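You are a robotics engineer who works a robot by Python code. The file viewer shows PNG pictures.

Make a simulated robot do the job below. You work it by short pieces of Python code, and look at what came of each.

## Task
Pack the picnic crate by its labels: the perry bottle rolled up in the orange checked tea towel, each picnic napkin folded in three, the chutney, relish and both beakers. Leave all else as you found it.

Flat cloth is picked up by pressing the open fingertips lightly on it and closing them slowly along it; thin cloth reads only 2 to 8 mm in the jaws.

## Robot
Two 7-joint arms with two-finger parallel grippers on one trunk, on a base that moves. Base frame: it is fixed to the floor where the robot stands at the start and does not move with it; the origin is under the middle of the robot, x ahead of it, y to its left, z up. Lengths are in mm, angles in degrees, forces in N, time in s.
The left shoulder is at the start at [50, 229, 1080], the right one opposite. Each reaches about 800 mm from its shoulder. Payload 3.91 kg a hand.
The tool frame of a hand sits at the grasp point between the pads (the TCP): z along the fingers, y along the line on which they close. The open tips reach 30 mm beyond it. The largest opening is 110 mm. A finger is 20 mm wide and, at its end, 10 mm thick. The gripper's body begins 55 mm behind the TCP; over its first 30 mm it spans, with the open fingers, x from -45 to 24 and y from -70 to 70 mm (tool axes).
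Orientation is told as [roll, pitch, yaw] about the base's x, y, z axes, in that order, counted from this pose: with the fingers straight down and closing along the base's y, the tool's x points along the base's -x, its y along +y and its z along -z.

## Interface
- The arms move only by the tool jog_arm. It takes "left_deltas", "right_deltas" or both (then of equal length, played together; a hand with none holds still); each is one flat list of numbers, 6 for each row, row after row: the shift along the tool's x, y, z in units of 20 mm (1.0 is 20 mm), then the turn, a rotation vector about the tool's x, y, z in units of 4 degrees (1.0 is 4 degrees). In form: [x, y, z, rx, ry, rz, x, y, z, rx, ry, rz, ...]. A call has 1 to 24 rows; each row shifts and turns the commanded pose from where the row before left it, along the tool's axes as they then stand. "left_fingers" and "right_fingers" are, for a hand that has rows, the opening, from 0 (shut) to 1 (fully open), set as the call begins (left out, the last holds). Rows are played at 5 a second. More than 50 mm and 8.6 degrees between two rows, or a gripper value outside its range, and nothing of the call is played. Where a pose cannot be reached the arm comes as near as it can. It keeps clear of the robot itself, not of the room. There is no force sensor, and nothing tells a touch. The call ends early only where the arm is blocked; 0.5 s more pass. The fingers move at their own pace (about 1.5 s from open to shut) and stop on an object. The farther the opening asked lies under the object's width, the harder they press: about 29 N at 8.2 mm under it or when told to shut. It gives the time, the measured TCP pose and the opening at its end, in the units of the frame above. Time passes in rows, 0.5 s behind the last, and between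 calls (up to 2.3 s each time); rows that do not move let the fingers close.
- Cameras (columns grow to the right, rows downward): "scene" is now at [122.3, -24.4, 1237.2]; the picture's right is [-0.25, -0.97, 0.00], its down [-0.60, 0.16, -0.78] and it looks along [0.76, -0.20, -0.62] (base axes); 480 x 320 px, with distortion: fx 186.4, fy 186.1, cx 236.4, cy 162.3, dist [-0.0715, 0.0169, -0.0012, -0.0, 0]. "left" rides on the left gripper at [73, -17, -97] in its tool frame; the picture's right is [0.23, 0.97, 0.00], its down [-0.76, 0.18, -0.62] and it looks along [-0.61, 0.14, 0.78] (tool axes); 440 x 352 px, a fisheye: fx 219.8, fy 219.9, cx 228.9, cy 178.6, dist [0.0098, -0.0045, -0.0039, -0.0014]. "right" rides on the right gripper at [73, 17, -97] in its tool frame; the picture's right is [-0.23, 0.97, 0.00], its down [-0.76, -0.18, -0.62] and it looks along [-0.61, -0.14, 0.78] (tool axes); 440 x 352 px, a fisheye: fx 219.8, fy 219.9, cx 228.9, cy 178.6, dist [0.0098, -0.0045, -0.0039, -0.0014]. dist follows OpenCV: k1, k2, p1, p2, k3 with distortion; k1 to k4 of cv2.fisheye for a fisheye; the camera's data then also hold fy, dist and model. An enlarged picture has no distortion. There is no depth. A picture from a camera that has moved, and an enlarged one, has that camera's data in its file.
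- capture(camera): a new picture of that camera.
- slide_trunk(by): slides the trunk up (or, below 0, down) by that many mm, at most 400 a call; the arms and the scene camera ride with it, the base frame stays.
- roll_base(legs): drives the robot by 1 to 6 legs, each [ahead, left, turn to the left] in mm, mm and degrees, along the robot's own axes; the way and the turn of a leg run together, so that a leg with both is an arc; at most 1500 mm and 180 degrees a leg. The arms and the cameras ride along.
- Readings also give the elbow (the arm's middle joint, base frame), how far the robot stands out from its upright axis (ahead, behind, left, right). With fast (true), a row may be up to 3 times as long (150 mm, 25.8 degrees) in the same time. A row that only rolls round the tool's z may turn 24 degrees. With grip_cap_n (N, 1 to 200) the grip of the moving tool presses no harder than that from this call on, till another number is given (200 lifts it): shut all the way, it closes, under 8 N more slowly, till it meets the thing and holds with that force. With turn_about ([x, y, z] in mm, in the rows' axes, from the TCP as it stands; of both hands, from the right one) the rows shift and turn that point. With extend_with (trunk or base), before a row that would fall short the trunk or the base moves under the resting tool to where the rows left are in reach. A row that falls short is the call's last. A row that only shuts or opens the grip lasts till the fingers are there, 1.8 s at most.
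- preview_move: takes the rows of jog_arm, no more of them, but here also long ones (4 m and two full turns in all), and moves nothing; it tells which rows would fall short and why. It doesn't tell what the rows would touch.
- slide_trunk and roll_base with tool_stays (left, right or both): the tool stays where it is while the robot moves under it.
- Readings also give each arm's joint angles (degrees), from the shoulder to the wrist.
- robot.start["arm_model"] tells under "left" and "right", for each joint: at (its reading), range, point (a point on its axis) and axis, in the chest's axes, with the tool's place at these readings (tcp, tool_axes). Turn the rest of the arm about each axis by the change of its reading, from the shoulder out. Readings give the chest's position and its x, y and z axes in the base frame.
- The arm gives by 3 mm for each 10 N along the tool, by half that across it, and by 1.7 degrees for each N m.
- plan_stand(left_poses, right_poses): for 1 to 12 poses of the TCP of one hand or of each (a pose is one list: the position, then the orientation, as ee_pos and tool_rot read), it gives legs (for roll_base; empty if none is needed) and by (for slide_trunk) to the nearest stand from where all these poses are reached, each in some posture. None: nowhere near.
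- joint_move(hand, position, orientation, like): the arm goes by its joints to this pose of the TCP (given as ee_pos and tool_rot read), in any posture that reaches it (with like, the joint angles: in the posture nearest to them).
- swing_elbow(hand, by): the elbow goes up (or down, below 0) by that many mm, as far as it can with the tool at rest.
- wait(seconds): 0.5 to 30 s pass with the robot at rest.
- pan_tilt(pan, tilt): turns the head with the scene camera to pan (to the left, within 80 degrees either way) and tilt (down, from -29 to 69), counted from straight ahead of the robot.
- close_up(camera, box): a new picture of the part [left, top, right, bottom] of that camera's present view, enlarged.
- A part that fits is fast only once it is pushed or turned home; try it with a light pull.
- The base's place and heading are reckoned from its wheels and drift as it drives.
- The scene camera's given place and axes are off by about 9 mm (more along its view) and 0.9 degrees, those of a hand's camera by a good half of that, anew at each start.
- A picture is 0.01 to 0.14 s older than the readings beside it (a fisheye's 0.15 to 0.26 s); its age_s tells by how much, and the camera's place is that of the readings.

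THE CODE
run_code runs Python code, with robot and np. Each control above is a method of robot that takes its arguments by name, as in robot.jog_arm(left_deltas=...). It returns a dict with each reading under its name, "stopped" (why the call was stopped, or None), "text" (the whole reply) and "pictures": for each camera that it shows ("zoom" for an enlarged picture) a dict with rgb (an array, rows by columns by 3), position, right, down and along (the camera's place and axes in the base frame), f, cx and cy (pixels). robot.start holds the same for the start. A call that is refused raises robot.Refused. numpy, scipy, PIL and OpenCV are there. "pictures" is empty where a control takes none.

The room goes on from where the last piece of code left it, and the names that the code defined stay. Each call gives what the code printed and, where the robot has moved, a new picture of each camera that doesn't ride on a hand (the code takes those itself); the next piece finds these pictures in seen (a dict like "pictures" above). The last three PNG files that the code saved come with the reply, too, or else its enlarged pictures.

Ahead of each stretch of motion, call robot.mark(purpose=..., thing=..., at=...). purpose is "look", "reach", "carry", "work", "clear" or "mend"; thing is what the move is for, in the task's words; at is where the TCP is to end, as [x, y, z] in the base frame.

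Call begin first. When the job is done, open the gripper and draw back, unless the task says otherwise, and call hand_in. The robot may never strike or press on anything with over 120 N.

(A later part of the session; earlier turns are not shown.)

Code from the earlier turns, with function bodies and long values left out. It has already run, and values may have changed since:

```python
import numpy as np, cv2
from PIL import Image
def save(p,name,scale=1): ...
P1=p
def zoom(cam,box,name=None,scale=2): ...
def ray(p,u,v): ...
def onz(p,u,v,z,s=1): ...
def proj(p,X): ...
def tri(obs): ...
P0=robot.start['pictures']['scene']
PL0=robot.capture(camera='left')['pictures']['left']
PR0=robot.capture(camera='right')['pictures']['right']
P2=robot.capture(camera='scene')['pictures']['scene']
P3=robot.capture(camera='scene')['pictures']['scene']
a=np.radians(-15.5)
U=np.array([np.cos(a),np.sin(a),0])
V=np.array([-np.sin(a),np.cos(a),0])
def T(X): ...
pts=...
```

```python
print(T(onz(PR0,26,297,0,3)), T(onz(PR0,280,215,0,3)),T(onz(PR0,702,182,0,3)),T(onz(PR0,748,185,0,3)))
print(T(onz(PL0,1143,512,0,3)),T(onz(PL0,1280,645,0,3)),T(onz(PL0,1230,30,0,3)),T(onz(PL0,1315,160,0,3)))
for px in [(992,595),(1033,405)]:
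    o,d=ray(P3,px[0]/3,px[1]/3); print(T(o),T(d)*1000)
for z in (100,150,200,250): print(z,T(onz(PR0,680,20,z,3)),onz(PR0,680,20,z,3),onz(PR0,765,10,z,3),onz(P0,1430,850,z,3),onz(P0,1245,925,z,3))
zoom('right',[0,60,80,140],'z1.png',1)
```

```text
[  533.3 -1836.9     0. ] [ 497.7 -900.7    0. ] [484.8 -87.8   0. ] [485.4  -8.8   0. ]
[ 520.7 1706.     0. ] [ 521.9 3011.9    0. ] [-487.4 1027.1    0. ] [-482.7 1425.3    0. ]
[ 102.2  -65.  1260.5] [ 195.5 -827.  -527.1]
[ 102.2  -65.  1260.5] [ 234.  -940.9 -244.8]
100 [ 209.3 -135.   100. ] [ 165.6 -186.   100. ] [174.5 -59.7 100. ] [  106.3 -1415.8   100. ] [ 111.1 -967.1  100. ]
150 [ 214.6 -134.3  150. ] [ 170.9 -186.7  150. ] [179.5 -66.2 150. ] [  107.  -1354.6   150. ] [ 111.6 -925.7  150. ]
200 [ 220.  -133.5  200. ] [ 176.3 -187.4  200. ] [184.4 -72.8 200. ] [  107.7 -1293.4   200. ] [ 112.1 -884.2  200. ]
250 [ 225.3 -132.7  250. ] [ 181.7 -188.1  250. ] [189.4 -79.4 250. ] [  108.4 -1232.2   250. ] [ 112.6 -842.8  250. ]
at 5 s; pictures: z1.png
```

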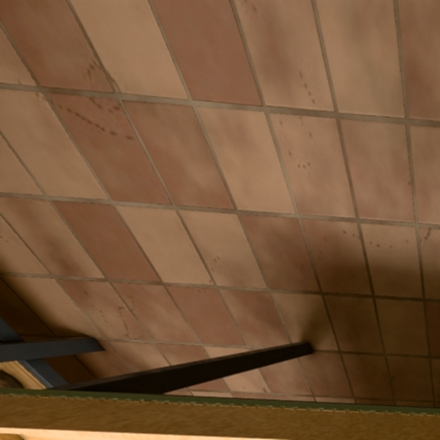

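```python
def onplane(p,u,v,n,c,s=1):
    o,d=ray(p,(u+0.5)/s-0.5,(v+0.5)/s-0.5); n=np.array(n,float); return o+d*(c-o@n)/(d@n)
print('L post foot',tri([(P1,497,540,3),(PL0,1143,622,3),(P2,950,555,3)]))
for z in (790,800,810): print(z,'L post foot',T(onz(P1,497,540,z,3)),T(onz(PL0,1143,622,z,3)),'R post foot',T(onz(P0,752,617,z,3)),T(onz(P1,1145,935,z,3)),T(onz(PL0,205,148,z,3)),T(onz(PR0,815,345,z,3)))
for nm,px,p in [('post top',(418,20),P1),('up rail',(490,62),P1),('low rail',(565,216),P1),('post top',(1060,20),P2),('up rail',(1122,58),P2),('low rail',(1160,228),P2)]:
    print(nm,T(onplane(p,*px,V,850,3)))
for uu in (560,600): print('grey',uu,[T(onplane(P1,*px,U,uu,3)) for px in [(722,135),(1095,110)]])
for uu in (700,750,800): print('yellow',uu,[T(onplane(P1,*px,U,uu,3)) for px in [(858,338),(1182,398),(876,198),(1250,200)]],[T(onplane(P0,*px,U,uu,3)) for px in [(325,172),(648,176)]])
print('yellow corners',T(tri([(P1,858,338,3),(P0,325,172,3)])[0]),T(tri([(P1,1182,398,3),(P0,648,176,3)])[0]))
print('towel',[T(onz(P0,*px,802,3)) for px in [(541,334),(724,337),(462,449)]],[T(onz(P1,*px,802,3)) for px in [(955,492),(1168,556),(850,582),(1090,712)]],[T(onz(PL0,*px,802,3)) for px in [(192,420),(580,588)]])
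print('crate top',[T(onz(P0,*px,885,3)) for px in [(290,513),(485,297),(250,307)]],[T(onz(P1,*px,885,3)) for px in [(712,578),(518,487),(912,447)]],[T(onz(P2,*px,885,3)) for px in [(1222,700),(992,502),(1310,492)]])
```

```text
L post foot (array([695.6, 691.9, 789.1]), [9.5, 3.3, 10.5])
790 L post foot [485.3 867.3 790. ] [488.5 854.9 790. ] R post foot [482.  -27.6 790. ] [480.  -35.8 790. ] [483.5 -26.  790. ] [473.6 -32.9 790. ]
800 L post foot [477.2 850.5 800. ] [484.7 839.  800. ] R post foot [474.  -26.8 800. ] [472.1 -33.5 800. ] [480.  -18.8 800. ] [469.7 -35.1 800. ]
810 L post foot [469.2 833.6 810. ] [481.  823.2 810. ] R post foot [466.1 -26.  810. ] [464.1 -31.1 810. ] [476.4 -11.5 810. ] [465.8 -37.4 810. ]
post top [ 487.4  850.  1495.9]
up rail [ 575.8  850.  1468.1]
low rail [ 673.4  850.  1283.4]
post top [ 497.6  850.  1492. ]
up rail [ 585.5  850.  1459.6]
low rail [ 698.1  850.  1275.5]
grey 560 [array([ 560. ,  447.7, 1342.4]), array([ 560. ,  150.4, 1333.7])]
grey 600 [array([ 600. ,  480.6, 1349.6]), array([ 600. ,  157. , 1340.2])]
yellow 700 [array([ 700. ,  362.3, 1149.9]), array([ 700. ,   57.9, 1138.8]), array([ 700. ,  357.5, 1293.4]), array([ 700. ,   57.5, 1289.7])] [array([ 700. ,  382.2, 1159.5]), array([ 700. ,   74.9, 1149.8])]
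yellow 750 [array([ 750. ,  386.5, 1140.6]), array([ 750. ,   56.4, 1128.6]), array([ 750. ,  381.3, 1296.2]), array([ 750. ,   56. , 1292.1])] [array([ 750. ,  414.6, 1152.7]), array([ 750. ,   80.6, 1142.2])]
yellow 800 [array([ 800. ,  410.7, 1131.3]), array([ 800. ,   55. , 1118.3]), array([ 800. ,  405.1, 1299. ]), array([ 800. ,   54.5, 1294.6])] [array([ 800. ,  447. , 1145.9]), array([ 800. ,   86.4, 1134.6])]
yellow corners [ 570.2  298.8 1175.6] [ 570.6   60.9 1167.4]
towel [array([1157.7,  355.7,  802. ]), array([1143.9,   -2.8,  802. ]), array([757.8, 365.2, 802. ])] [array([1147.8,  340.9,  802. ]), array([1131.3,   -8.5,  802. ]), array([741.9, 353.9, 802. ]), array([686.4,  37.6, 802. ])] [array([687.3,   5.3, 802. ]), array([689.7, 343.6, 802. ])]
crate top [array([523.2, 433.3, 885. ]), array([1134.3,  440.3,  885. ]), array([1103.2,  884.5,  885. ])] [array([528.9, 432.5, 885. ]), array([521.3, 835.1, 885. ]), array([1109.5,  425.3,  885. ])] [array([525.3, 422.9, 885. ]), array([526.5, 828. , 885. ]), array([1094.1,  815.2,  885. ])]
at 5 s; pictures: none, as the robot has not moved
```

```python
from scipy.spatial.transform import Rotation as Rot, Slerp
R0=np.diag([-1.,1,-1])
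def rpy2R(r): return Rot.from_euler('xyz',r,degrees=True).as_matrix()@R0
def R2rpy(R): return Rot.from_matrix(R@R0).as_euler('xyz',degrees=True)
def Rz(d): return Rot.from_euler('z',d,degrees=True).as_matrix()
def Ry(d): return Rot.from_euler('y',d,degrees=True).as_matrix()
def Rx(d): return Rot.from_euler('x',d,degrees=True).as_matrix()
ST={'r':robot.start}; CMD={}
# work frame: X_base = WR@X_w + Wt
WF={'R':Rz(-15.5),'t':np.zeros(3)}
def toB(X): return WF['R']@np.array(X,float)+WF['t']
def toW(X): return WF['R'].T@(np.array(X,float)-WF['t'])
def meas(h,r=None):
    r=r or ST['r']; return toW(r[h+'_ee_pos']), WF['R'].T@rpy2R(r[h+'_tool_rot'])
def sync(hs=('left','right')):
    for h in hs: CMD[h]=meas(h)
def camW(p):
    q=dict(p); q['position']=toW(p['position'])
    for k in ('right','down','along'):
        v=WF['R'].T@np.array(p[k],float); q[k]=v/np.linalg.norm(v)
    return q
def status(hs=('left','right')):
    r=ST['r']
    for h in hs:
        p,R=meas(h); e=p-CMD[h][0]; ea=np.degrees(Rot.from_matrix(R@CMD[h][1].T).as_rotvec())
        print(f"t={r['time']:.1f}",h,'pos',p,'rpy',R2rpy(R),'err',e,ea,'w',r[h+'_gripper_width'],'q',np.array(r[h+'_joint angles']),'elb',toW(r[h+'_elbow']))
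    if r.get('stopped'): print('STOPPED',r['stopped'])
def basepose():
    x,y,hd=ST['r']['robot x, y, heading']; p=toW([x,y,0]); return p[0],p[1],hd-np.degrees(np.arctan2(WF['R'][1,0],WF['R'][0,0]))
def dense(p0,Ra,wps,blend=30):
    # polyline of poses with rounded corners -> dense samples
    P=[np.array(p0,float)]+[np.array(w[0],float) for w in wps]; Rs=[Ra]
    for w in wps: Rs.append(w[1] if w[1] is not None else Rs[-1])
    sl=Slerp(np.arange(len(P)),Rot.from_matrix(np.array(Rs))); P=np.array(P)
    lin=lambda s:np.stack([np.interp(s,np.arange(len(P)),P[:,i]) for i in range(3)],-1)
    s=np.linspace(0,len(P)-1,200*(len(P)-1)+1); X=lin(s)
    for i in range(1,len(P)-1):
        b=wps[i-1][2] if len(wps[i-1])>2 else blend
        l0=np.linalg.norm(P[i]-P[i-1]); l1=np.linalg.norm(P[i+1]-P[i])
        if b<=0 or l0<1 or l1<1: continue
        f0=min(b/l0,.5); f1=min(b/l1,.5); m=(s>=i-f0)&(s<=i+f1); t=((s[m]-(i-f0))/(f0+f1))[:,None]
        X[m]=(1-t)**2*lin(i-f0)+2*t*(1-t)*P[i]+t**2*lin(i+f1)
    return X,sl(s)
def cost(X,R,step,astep):
    dl=np.linalg.norm(np.diff(X,axis=0),axis=1)/step; da=np.degrees((R[:-1].inv()*R[1:]).magnitude())/astep
    return np.maximum(np.maximum(dl,da),1e-9)
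def timing(C,ramp=1.0):
    n=int(np.ceil(C+ramp-1e-6)); n=max(n,1)
    if n<=2 or ramp==0: return np.arange(1,n+1)/n*C
    t=np.arange(n)+.5; v=np.minimum(1,np.minimum(t,n-t)/max(ramp,1e-6)); c=np.cumsum(v); return c/c[-1]*C
def plan(paths,step=40,astep=8,blend=30,ramp=1.0):
    D={h:dense(*CMD[h],w,blend) for h,w in paths.items()}
    cs={h:cost(*D[h],step,astep) for h in D}
    same=len(set(len(c) for c in cs.values()))==1
    out={}
    if same:
        c=np.concatenate([[0],np.cumsum(np.max(list(cs.values()),axis=0))]); tt=timing(c[-1],ramp); cum={h:c for h in D}; fr=tt/c[-1]
    else:
        cum={h:np.concatenate([[0],np.cumsum(cs[h])]) for h in D}; C=max(c[-1] for c in cum.values()); fr=timing(C,ramp)/C
    for h,(X,R) in D.items():
        idx=np.clip(np.interp(fr*cum[h][-1],cum[h],np.arange(len(X))),0,len(X)-1)
        Pp=np.stack([np.interp(idx,np.arange(len(X)),X[:,i]) for i in range(3)],-1); RR=Slerp(np.arange(len(X)),R)(idx).as_matrix()
        out[h]=list(zip(Pp,RR))
    return out
def rows(start,poses):
    p,R=start; o=[]
    for q,S in poses:
        o+=list(R.T@(q-p)/20)+list(np.degrees(Rot.from_matrix(R.T@S).as_rotvec())/4); p,R=q,S
    return [float(x) for x in o]
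def play(pl,fingers=None,**kw):
    n=len(next(iter(pl.values()))); k=int(np.ceil(n/24)); cuts=np.linspace(0,n,k+1).round().astype(int)
    for i,j in zip(cuts[:-1],cuts[1:]):
        a=dict(kw)
        for h in pl:
            a[h+'_deltas']=rows(CMD[h],pl[h][i:j])
            if fingers and h in fingers and i==0: a[h+'_fingers']=float(np.clip(fingers[h]/110,0,1))
        r=robot.jog_arm(**a); ST['r']=r
        for h in pl: CMD[h]=pl[h][j-1]
        if r['stopped']:
            print('STOPPED:',r['stopped']); status(tuple(pl)); sync(tuple(pl)); raise RuntimeError('stopped')
    return r
def go(left=None,right=None,fingers=None,step=40,astep=8,blend=30,ramp=1.0,quiet=False,**kw):
    paths={h:w for h,w in (('left',left),('right',right)) if w is not None}
    r=play(plan(paths,step,astep,blend,ramp),fingers,**kw)
    if not quiet: status(tuple(paths))
    return r
def prev(left=None,right=None,step=48,astep=8.4,blend=30):
    paths={h:w for h,w in (('left',left),('right',right)) if w is not None}
    pl=plan(paths,step,astep,blend,0); n=len(next(iter(pl.values())))
    idx=np.unique(np.linspace(0,n-1,min(n,24)).round().astype(int))
    r=robot.preview_move(**{h+'_deltas':rows(CMD[h],[pl[h][i] for i in idx]) for h in pl}); print(r['text']); return r
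def grip(fingers,n=1,**kw):
    r=play({h:[CMD[h]]*n for h in fingers},fingers,**kw); status(tuple(fingers)); return r
def mark(purpose,thing,at): robot.mark(purpose=purpose,thing=thing,at=[round(float(x),1) for x in toB(at)])
def cap(c,name=None,s=3):
    p=camW(robot.capture(camera=c)['pictures'][c])
    if name: save(p,name,s)
    return p
def zm(c,box,name=None,s=2):
    p=camW(robot.close_up(camera=c,box=[int(round(b)) for b in box])['pictures']['zoom'])
    if name: save(p,name,s)
    return p
def leg_to(cur,tgt):
    th=np.radians(tgt[2]-cur[2]); d=Rz(-cur[2]-np.degrees(th)/2)@np.array([tgt[0]-cur[0],tgt[1]-cur[1],0])/np.sinc(th/2/np.pi)
    return [float(d[0]),float(d[1]),float(tgt[2]-cur[2])]
def drive(tgts,**kw):
    cur=basepose(); legs=[]
    for t in tgts: legs.append(leg_to(cur,t)); cur=t
    r=robot.roll_base(legs=legs,**kw); ST['r']=r; sync(); print('base',np.array(basepose()),r['stopped'],r['stands out']); return r
def ori(yaw,pitch=0,roll=0): return Rz(yaw)@Ry(pitch)@Rx(roll)@R0
sync(); print(basepose()); status()
P0w,P1w,P2w,P3w,PL0w,PR0w=[camW(p) for p in (P0,P1,P2,P3,PL0,PR0)]
# left hand pose in robot axes so that it stands at T(570,400,975), yaw 110 after the drive
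rel=Rz(28)@(np.array([570,400,975.])-[30,290,0]); tgt=Rz(15.5)@rel; print(rel,tgt)
wp=[((CMD['left'][0]+tgt)/2,ori(15.5+69)),(tgt,ori(15.5+28+110))]
prev(left=wp)
```

```text
(np.float64(0.8996504728825313), np.float64(0.8721404856112563), np.float64(15.6))
t=0.0 left pos [ 412.6  285.5 1072.7] rpy [ 0.1  0.1 15.5] err [0. 0. 0.] [0. 0. 0.] w 110.0 q [ 102.9   34.1  -74.7   88.1  -79.3  112.6 -122.4] elb [ 195.4  456.  1142.8]
t=0.0 right pos [ 399.6 -117.2 1075.8] rpy [ 0.  -0.1 15.6] err [0. 0. 0.] [0. 0. 0.] w 109.9 q [ 102.3   52.8  -67.   116.2  -67.1  115.2 -109.9] elb [ 362.7 -382.4 1131.6]
[425.1 350.6 975. ] [316.  451.5 975. ]
every row is in reach
at 5 s; pictures: scene
```

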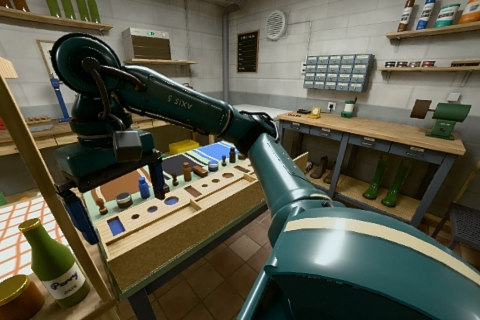

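```python
mark('look','labels of the picnic crate',tgt)
go(left=wp,astep=20,fast=True,step=45)
mark('reach','blue beaker',[570,400,975])
drive([(30,290,-28)])
ST['r']=robot.pan_tilt(pan=28,tilt=35)
status()
A_s=cap('scene','s.png'); A_l=cap('left','l.png'); A_r=cap('right')
```

```text
t=7.5 left pos [316.3 452.9 976.1] rpy [  0.    0.3 153.7] err [0.3 1.4 1.1] [-0.1 -0.3  0.2] w 110.0 q [109.9  68.9 -98.6 104.9 -80.5  97.5  -5.7] elb [  32.2  536.5 1119.8]
base [ 27.7 289.  -28.5] None [517.0, 295.0, 575.0, 533.0]
t=12.7 left pos [569.6 395.9 975.4] rpy [  0.    0.1 109.7] err [ 0.2  0.4 -0.1] [-0.   0.1 -0. ] w 110.0 q [109.9  68.9 -98.6 104.9 -80.5  97.6  -5.9] elb [ 424.8  656.3 1123.8]
t=12.7 right pos [ 237.5  -72.1 1076.4] rpy [  0.1  -0.1 -28.3] err [0.1 0.3 0. ] [0. 0. 0.] w 109.9 q [ 102.2   52.8  -67.   116.2  -67.1  115.1 -109.9] elb [  25.3 -238.5 1131. ]
at 13 s; pictures: scene, s.png, l.png
```

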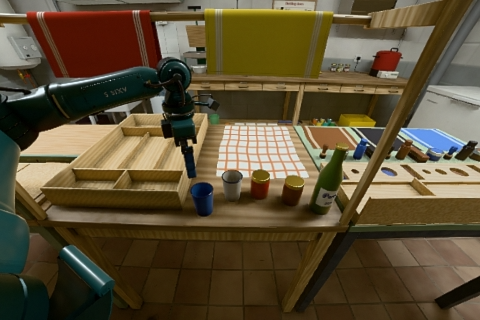

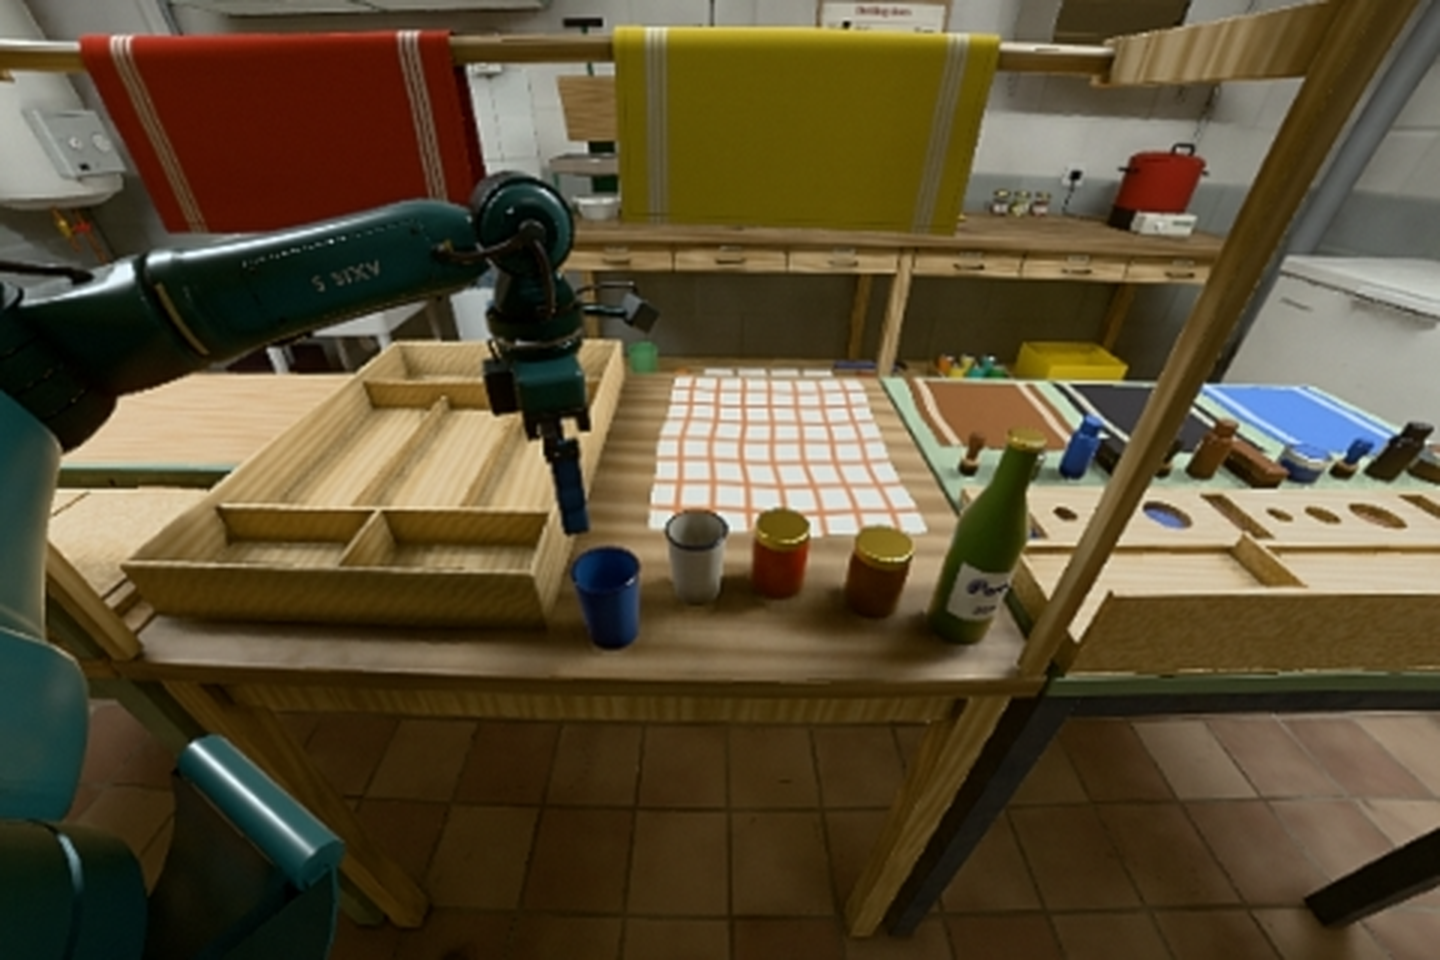

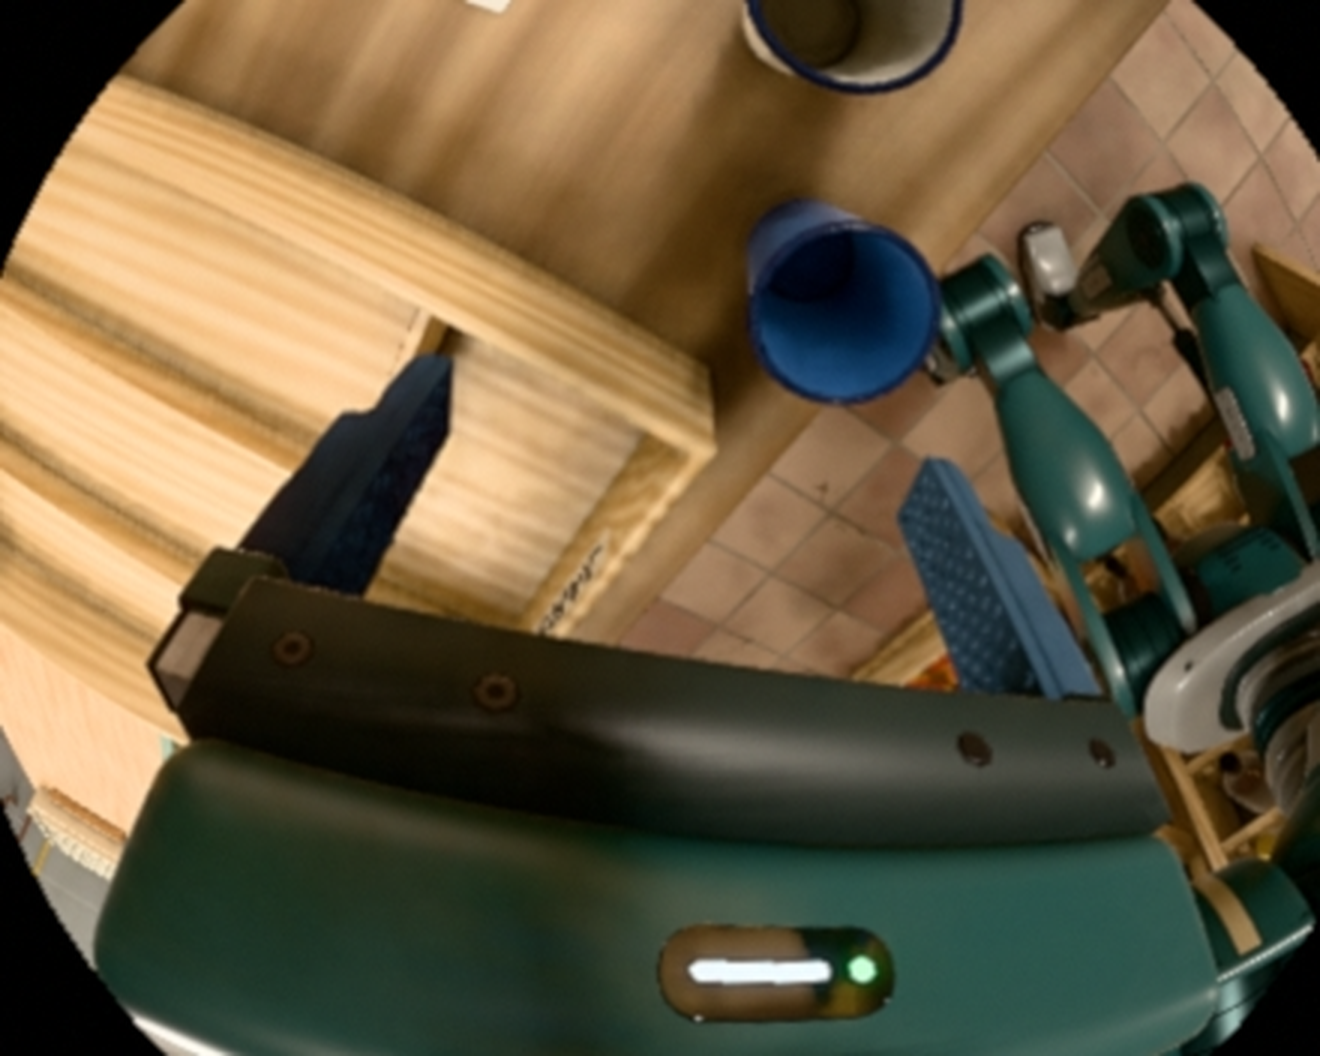

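```python
def rect(p,org,ex,ey,w,h,res=1.0,name=None,grid=0):
    # orthographic resampling of a plane: pixel (i,j) -> org+ex*i/res+ey*j/res
    i,j=np.meshgrid(np.arange(int(w*res)),np.arange(int(h*res)))
    X=np.array(org,float)+i[...,None]/res*np.array(ex,float)+j[...,None]/res*np.array(ey,float)
    uv=proj(p,X.reshape(-1,3)).reshape(i.shape+(2,)).astype(np.float32)
    im=cv2.remap(p['rgb'],uv[...,0],uv[...,1],cv2.INTER_CUBIC)
    if name: save(im,name)
    return im
z=zm('left',[160,160,230,230],'z1.png',1)
rect(z,[535,440,900],[0,1,0],[0,0,-1],180,110,4,'z2.png')
A_z=zm('scene',[180,130,360,230],'z3.png',3)
```

```text
at 13 s; pictures: z1.png, z2.png, z3.png
```

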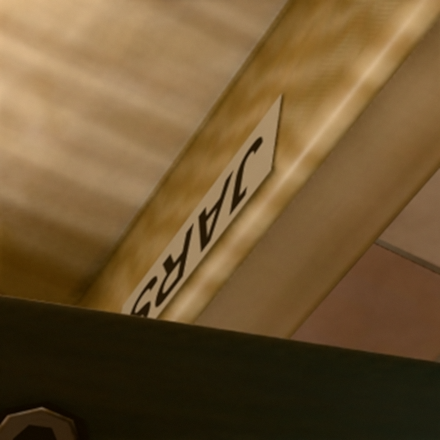

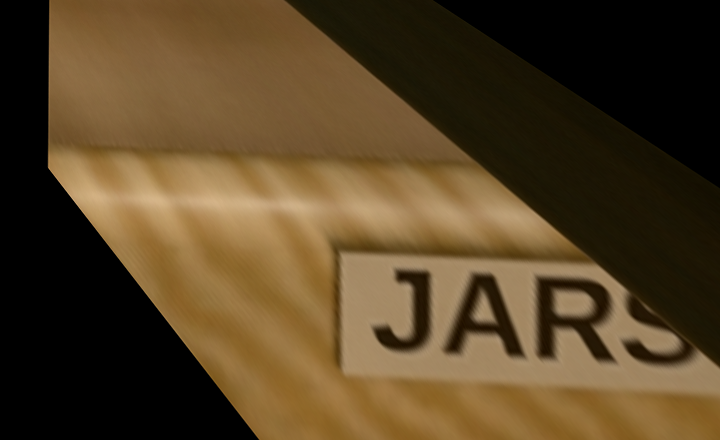

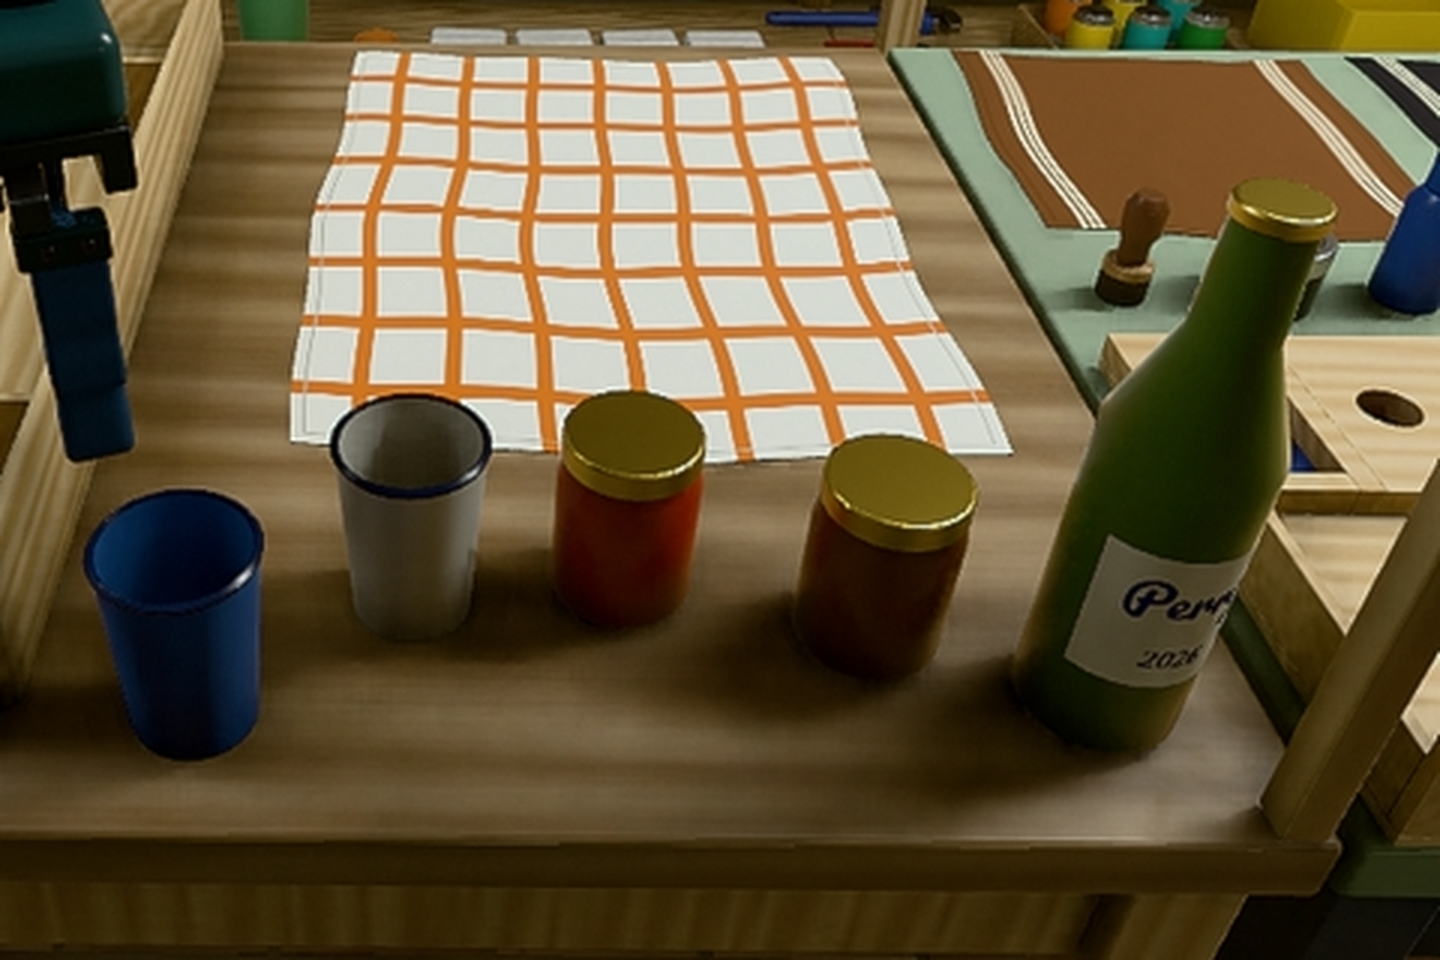

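```python
from PIL import ImageDraw
def overlay(p,polys,name=None,s=2,col=(255,0,255),im=None):
    im=im or Image.fromarray(p['rgb']).resize((int(p['rgb'].shape[1]*s),int(p['rgb'].shape[0]*s)),Image.LANCZOS); d=ImageDraw.Draw(im)
    for P in polys:
        P=np.atleast_2d(np.array(P,float))
        if len(P)>1 and len(P)<12:
            P=np.concatenate([np.linspace(P[i],P[i+1],8) for i in range(len(P)-1)])
        uv=(proj(p,P)+0.5)*s-0.5
        if len(uv)==1: d.ellipse([uv[0,0]-3,uv[0,1]-3,uv[0,0]+3,uv[0,1]+3],outline=col)
        else: d.line([tuple(x) for x in uv],fill=col,width=1)
    if name: im.save(name)
    return im
def tippolys(h,r=None):
    r=r or ST['r']; p,R=meas(h,r); w=r[h+'_gripper_width']/2; o=[]
    for sg in (-1,1):
        o.append([p+R@np.array(c) for c in [(10,sg*w,30),(-10,sg*w,30),(-10,sg*(w+10),30),(10,sg*(w+10),30),(10,sg*w,30),(10,sg*w,-30),(-10,sg*w,-30),(-10,sg*w,30)]])
    return o
def side(ims,name):
    W=sum(i.width for i in ims);H=max(i.height for i in ims); o=Image.new('RGB',(W,H)); x=0
    for i in ims: o.paste(i,(x,0)); x+=i.width
    o.save(name)
def gam(p,g=0.6):
    q=dict(p); q['rgb']=(255*(p['rgb']/255.)**g).astype(np.uint8); return q
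zl1=zm('left',[100,105,175,180]); zl2=zm('left',[280,140,355,215])
side([overlay(gam(zl1),tippolys('left')),overlay(gam(zl2),tippolys('left'))],'z1.png')
zr1=zm('right',[100,135,175,210]); zr2=zm('right',[290,100,365,175])
side([overlay(gam(zr1),tippolys('right')),overlay(gam(zr2),tippolys('right'))],'z2.png')
zs=zm('scene',[150,130,230,183]); overlay(gam(zs),tippolys('left'),'z3.png')
```

```text
at 13 s; pictures: z1.png, z2.png, z3.png
```

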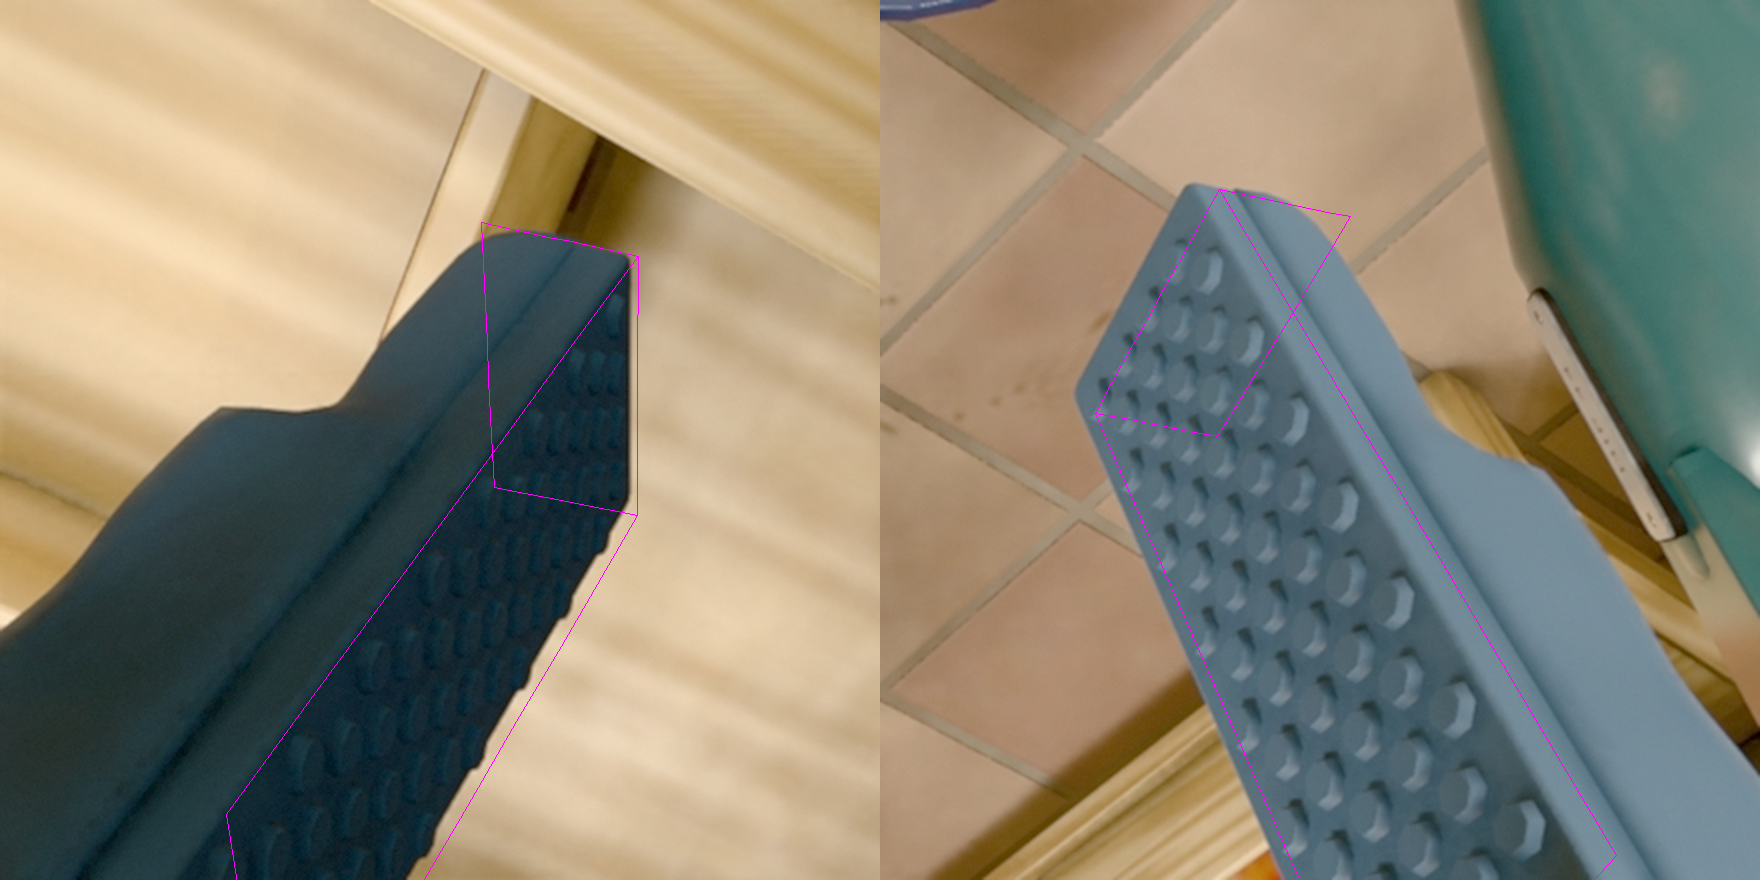

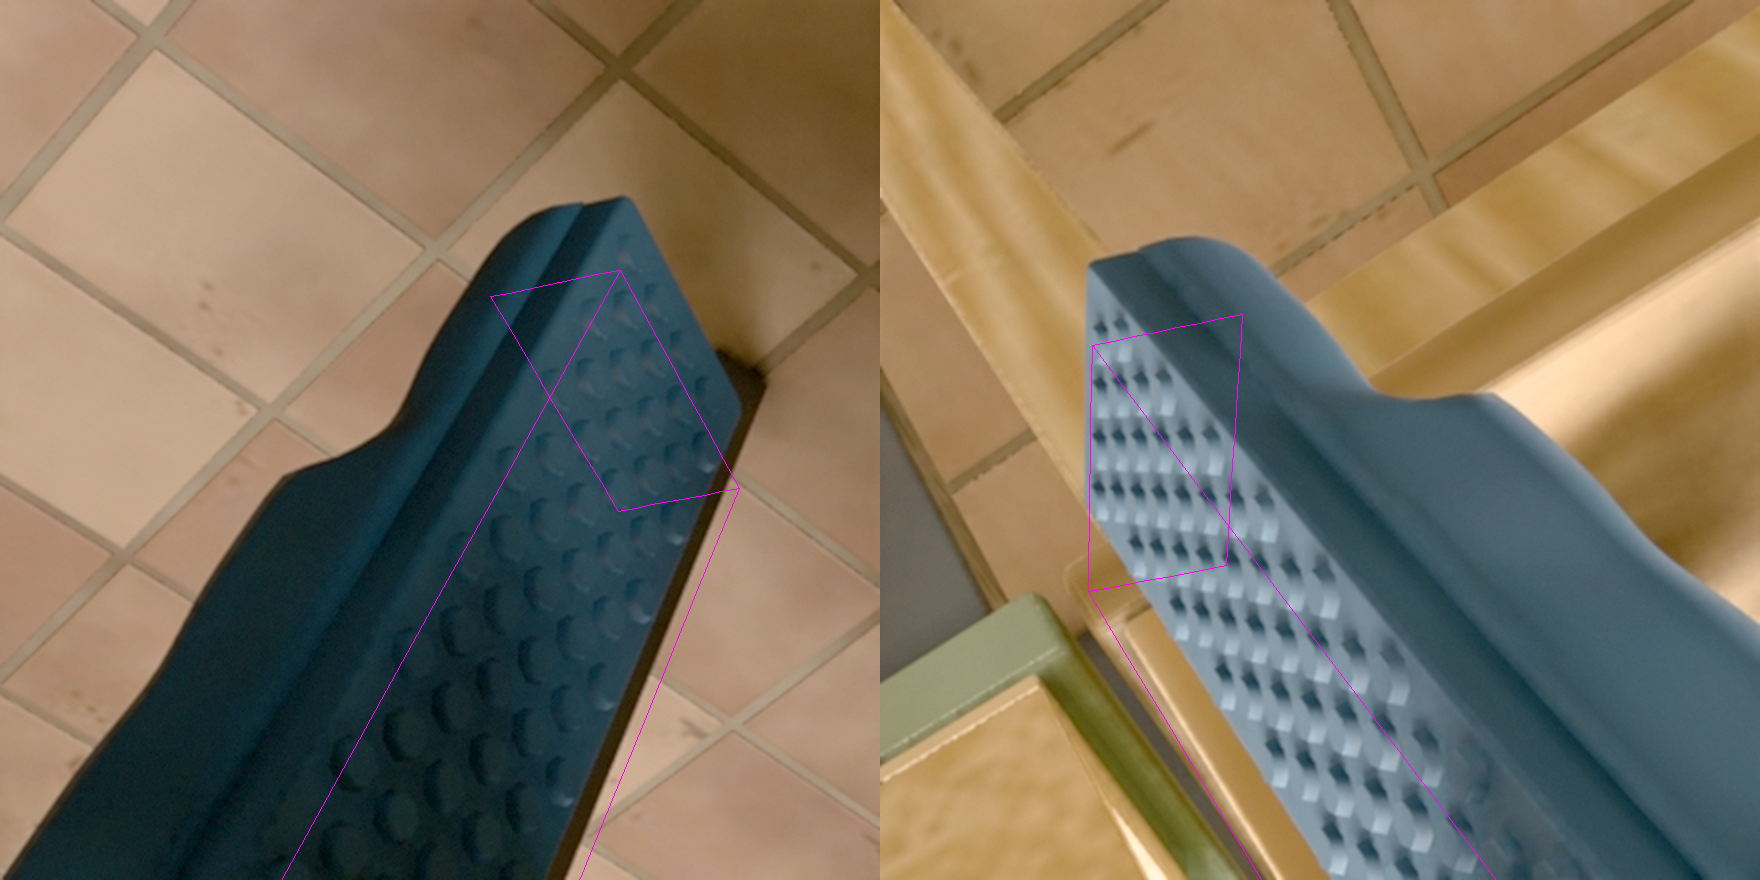

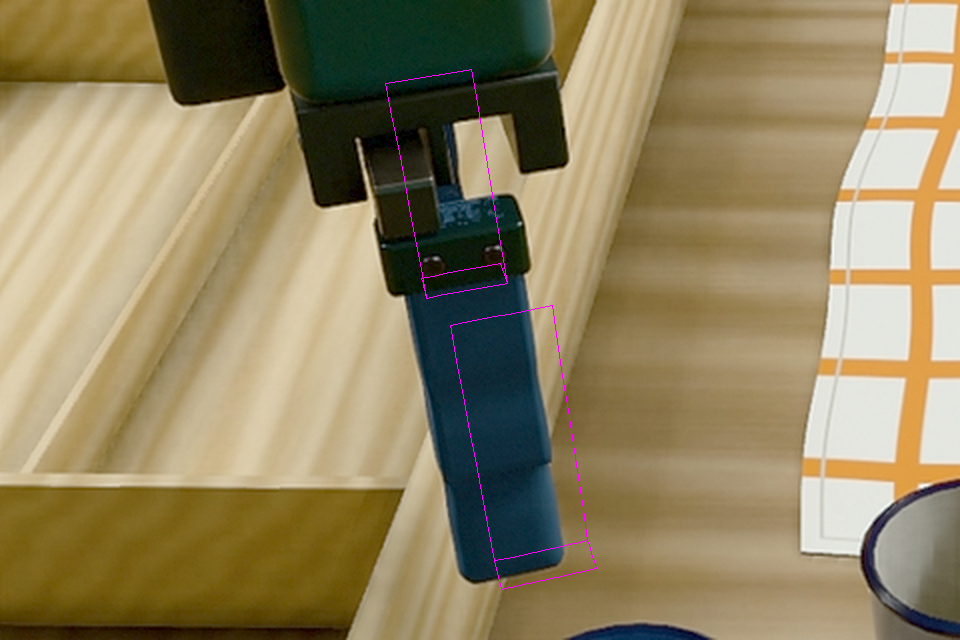

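```python
zc1=zm('left',[190,30,340,180],'z1.png',2)
zc2=zm('scene',[30,155,210,225],'z2.png',3)
zc3=zm('left',[110,0,260,150],'z3.png',2)
A_r_state=ST['r']
```

```text
at 13 s; pictures: z1.png, z2.png, z3.png
```

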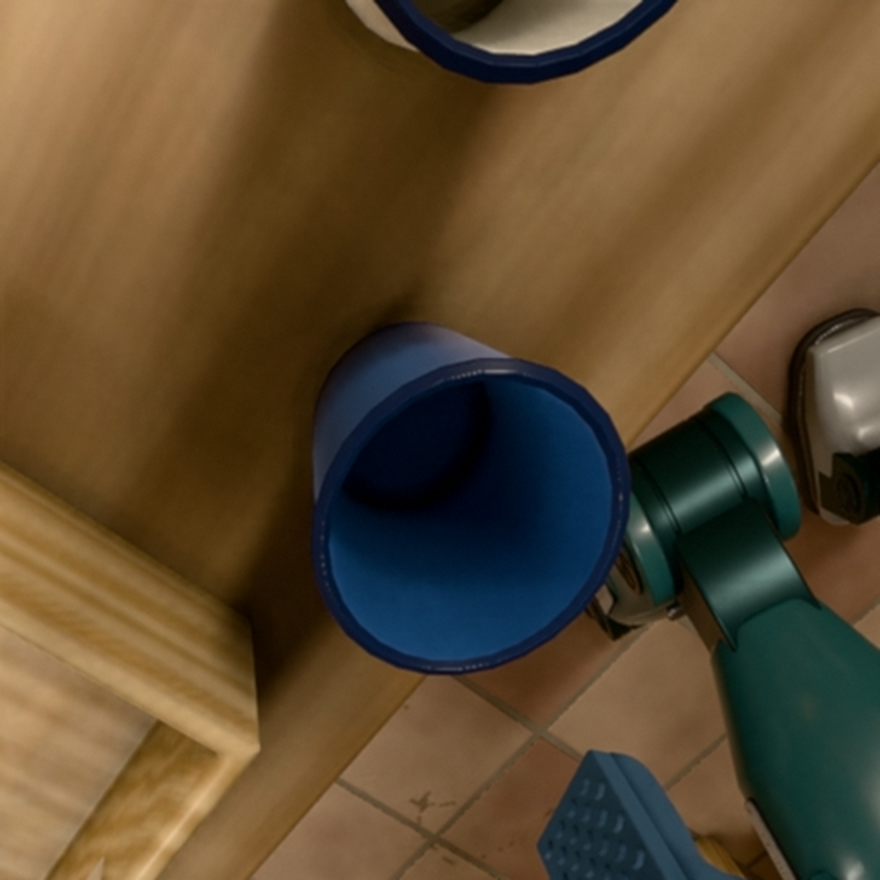

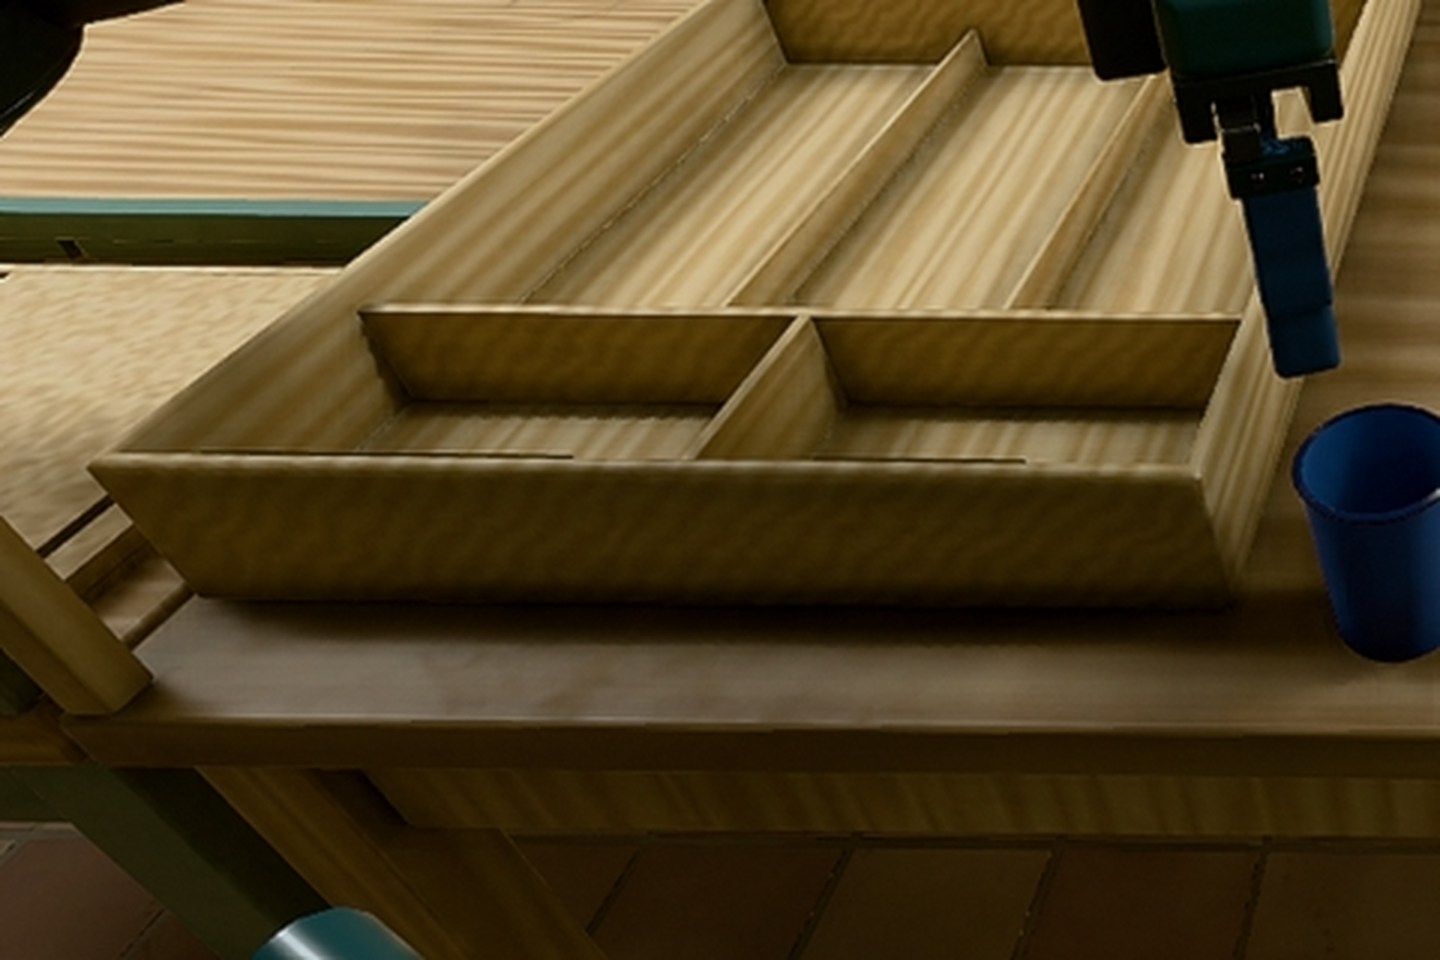

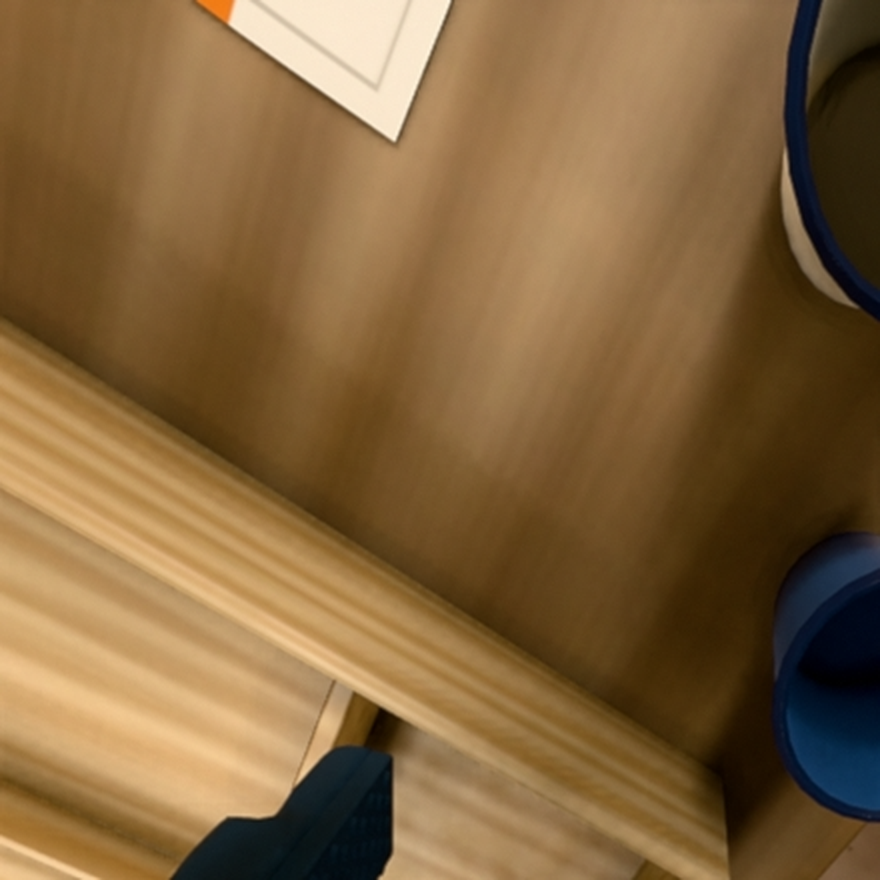

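```python
from scipy.optimize import least_squares
def axes(p): return np.stack([p['right'],p['down'],p['along']],1)
def tag(p,cam,base,stand): p['cam']=cam; p['bR']=axes(base); p['stand']=stand; return p
for p in (P0w,P1w,P2w,P3w): tag(p,'scene',p,0)
tag(PL0w,'left',PL0w,0); tag(PR0w,'right',PR0w,0)
for p in (A_s,A_z,zs,zc2): tag(p,'scene',A_s,1)
for p in (A_l,zl1,zl2,zc1,zc3): tag(p,'left',A_l,1)
for p in (A_r,zr1,zr2): tag(p,'right',A_r,1)
def corr(p,c,drift=None):
    q=dict(p); B=p['bR']; dR=Rot.from_rotvec(B@np.radians(c[3:])).as_matrix(); pos=p['position']+B@c[:3]
    if drift is not None:
        D=Rz(drift[2]); pos=D@pos+[drift[0],drift[1],0]; dR=D@dR
    q['position']=pos
    for k in ('right','down','along'): q[k]=dR@p[k]
    return q
def px(u,v,s): return np.array([(u+.5)/s-.5,(v+.5)/s-.5])
pL,RL=meas('left'); pR,RR=meas('right')
KNOWN=[(zl1,pL+RL@[10,-55.5,30],px(630,256,2),2),(zl1,pL+RL@[-10,-55.5,30],px(630,502,2),2),(zl2,pL+RL@[10,55.5,30],px(309,182,2),2),(zl2,pL+RL@[-10,55.5,30],px(194,394,2),2),
(zr1,pR+RR@[10,-55.5,30],px(627,194,2),2),(zr1,pR+RR@[-10,-55.5,30],px(742,408,2),2),(zr2,pR+RR@[10,55.5,30],px(208,264,2),2),(zr2,pR+RR@[-10,55.5,30],px(205,507,2),2),
(zs,pL+RL@[0,63,29.5],px(516,574,2),1.5)]
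PTS={'crate_top_NR':[(zc1,px(257,750,2),1.5),(zc2,px(1200,478,3),1),(P0w,px(290,513,3),1),(P1w,px(712,578,3),1),(PL0w,px(806,556,3),1),(P2w,px(1222,700,3),1)],
'crate_bot_NR':[(zc1,px(249,618,2),2),(zc2,px(1232,603,3),1.5),(PL0w,px(794,503,3),1.5)],
'towel_NL':[(zc3,px(396,141,2),1),(A_z,px(291,441,3),.7),(PL0w,px(580,588,3),.7)],
'towel_NR':[(A_z,px(1013,454,3),.7),(PL0w,px(192,420,3),.7)],
'crate_top_NL':[(zc2,px(88,466,3),1),(P1w,px(518,487,3),.7),(P2w,px(990,502,3),.7)],
'div_R':[(zc3,px(352,691,2),1.5),(zc2,px(1240,320,3),1)],
'towel_FL':[(A_z,px(357,52,3),.7),(P0w,px(541,334,3),.7),(P1w,px(955,492,3),.7)],
}
FLOOR={'legR':[(P0w,px(705,873,3),.7),(A_s,px(851,936,3),.7)],'shoeleg':[(P0w,px(1157,852,3),.7),(A_s,px(1305,901,3),.7)]}
CIRC={'blue':[(zc1,[px(*q,2) for q in [(312,530),(345,450),(400,390),(480,358),(560,372),(615,425),(630,495),(610,570),(545,643),(450,675),(370,655),(325,598)]],1.5),
 (A_z,[px(*q,3) for q in [(84,557),(110,513),(180,490),(245,502),(266,540),(235,593),(165,616),(105,600)]],.7),
 (PL0w,[px(*q,3) for q in [(656,520),(710,476),(766,518),(712,562)]],.7)],
'white':[(zc1,[px(*q,2) for q in [(380,5),(430,58),(520,84),(610,58),(670,10)]],1.5),(zc3,[px(*q,2) for q in [(797,10),(784,110),(805,220),(870,313)]],1.5),
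 (A_z,[px(*q,3) for q in [(331,443),(358,407),(415,392),(470,406),(494,440),(470,484),(410,499),(352,482)]],.7),
 (PL0w,[px(*q,3) for q in [(486,530),(535,493),(590,535),(540,576)]],.7)]}
def solve():
    names=list(PTS); fn=list(FLOOR); cn=list(CIRC)
    x0=np.concatenate([np.zeros(21)]+[tri([(o[0],*o[1]) for o in PTS[n]])[0] for n in names]+[onz(FLOOR[n][0][0],*FLOOR[n][0][1],0)[:2] for n in fn]+[[515,360,885,35],[580,270,885,35]])
    def unpack(x):
        C={'scene':x[:6],'left':x[6:12],'right':x[12:18]}; dr={0:x[18:21],1:None}; k=21
        P={n:x[k+3*i:k+3*i+3] for i,n in enumerate(names)}; k+=3*len(names)
        F={n:np.r_[x[k+2*i:k+2*i+2],0] for i,n in enumerate(fn)}; k+=2*len(fn)
        Ci={n:x[k+4*i:k+4*i+4] for i,n in enumerate(cn)}
        return C,dr,P,F,Ci
    def res(x):
        C,dr,P,F,Ci=unpack(x); cc=lambda p:corr(p,C[p['cam']],dr[p['stand']]); r=[]
        r+=list(x[:6]/[4,4,7,.5,.5,.5])+list(x[6:12]/[3,3,3,.3,.3,.3])+list(x[12:18]/[3,3,3,.3,.3,.3])+list(x[18:21]/[5,5,.5])
        for p,X,uv,s in KNOWN: r+=list((proj(cc(p),X)[0]-uv)/s)
        for n in names:
            for p,uv,s in PTS[n]: r+=list((proj(cc(p),P[n])[0]-uv)/s)
        for n in fn:
            for p,uv,s in FLOOR[n]: r+=list((proj(cc(p),F[n])[0]-uv)/s)
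        for n in cn:
            c=Ci[n]
            for p,uvs,s in CIRC[n]:
                q=cc(p)
                for uv in uvs:
                    X=onz(q,*uv,c[2]); r.append((np.hypot(*(X[:2]-c[:2]))-c[3])/1.0)
        r+=[(P['towel_NL'][2]-P['towel_NR'][2])/1,(P['towel_NL'][2]-P['towel_FL'][2])/1,(P['towel_NL'][2]-2-P['crate_bot_NR'][2])/1.5,(P['crate_top_NR'][2]-P['crate_top_NL'][2])/1,(Ci['blue'][2]-Ci['white'][2])/.5]
        return np.array(r)
    s=least_squares(res,x0,loss='soft_l1'); print('rms',np.sqrt(np.mean(res(s.x)**2)),np.abs(res(s.x)).max()); return unpack(s.x)
CAL,dr,P,F,Ci=solve()
np.set_printoptions(precision=2); print(CAL,dr); np.set_printoptions(precision=1); print(P,F,Ci)
```

```text
rms 0.6837132532393784 2.868487003687202
{'scene': array([-0.41, -0.4 , 15.15, -0.17,  0.39, -0.15]), 'left': array([ 1.06,  0.68, -3.46, -0.21,  0.03,  0.13]), 'right': array([-0.09,  5.95, -2.29, -0.11, -0.01,  0.15])} {0: array([-1.49, -4.  , -0.28]), 1: None}
{'crate_top_NR': array([537.1, 430.6, 873.1]), 'crate_bot_NR': array([538.2, 429.7, 801.8]), 'towel_NL': array([691. , 338.5, 803.6]), 'towel_NR': array([682. ,   1.1, 803.5]), 'crate_top_NL': array([544.1, 844.9, 873. ]), 'div_R': array([649.5, 442.2, 859.4]), 'towel_FL': array([1130.2,  325.3,  803.7])} {'legR': array([485.9,   7.3,   0. ]), 'shoeleg': array([ 508.9, -899. ,    0. ])} {'blue': array([533.8, 362.2, 884.2,  30.8]), 'white': array([590.8, 280.1, 884.3,  31.3])}
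at 13 s; pictures: none, as the robot has not moved
```

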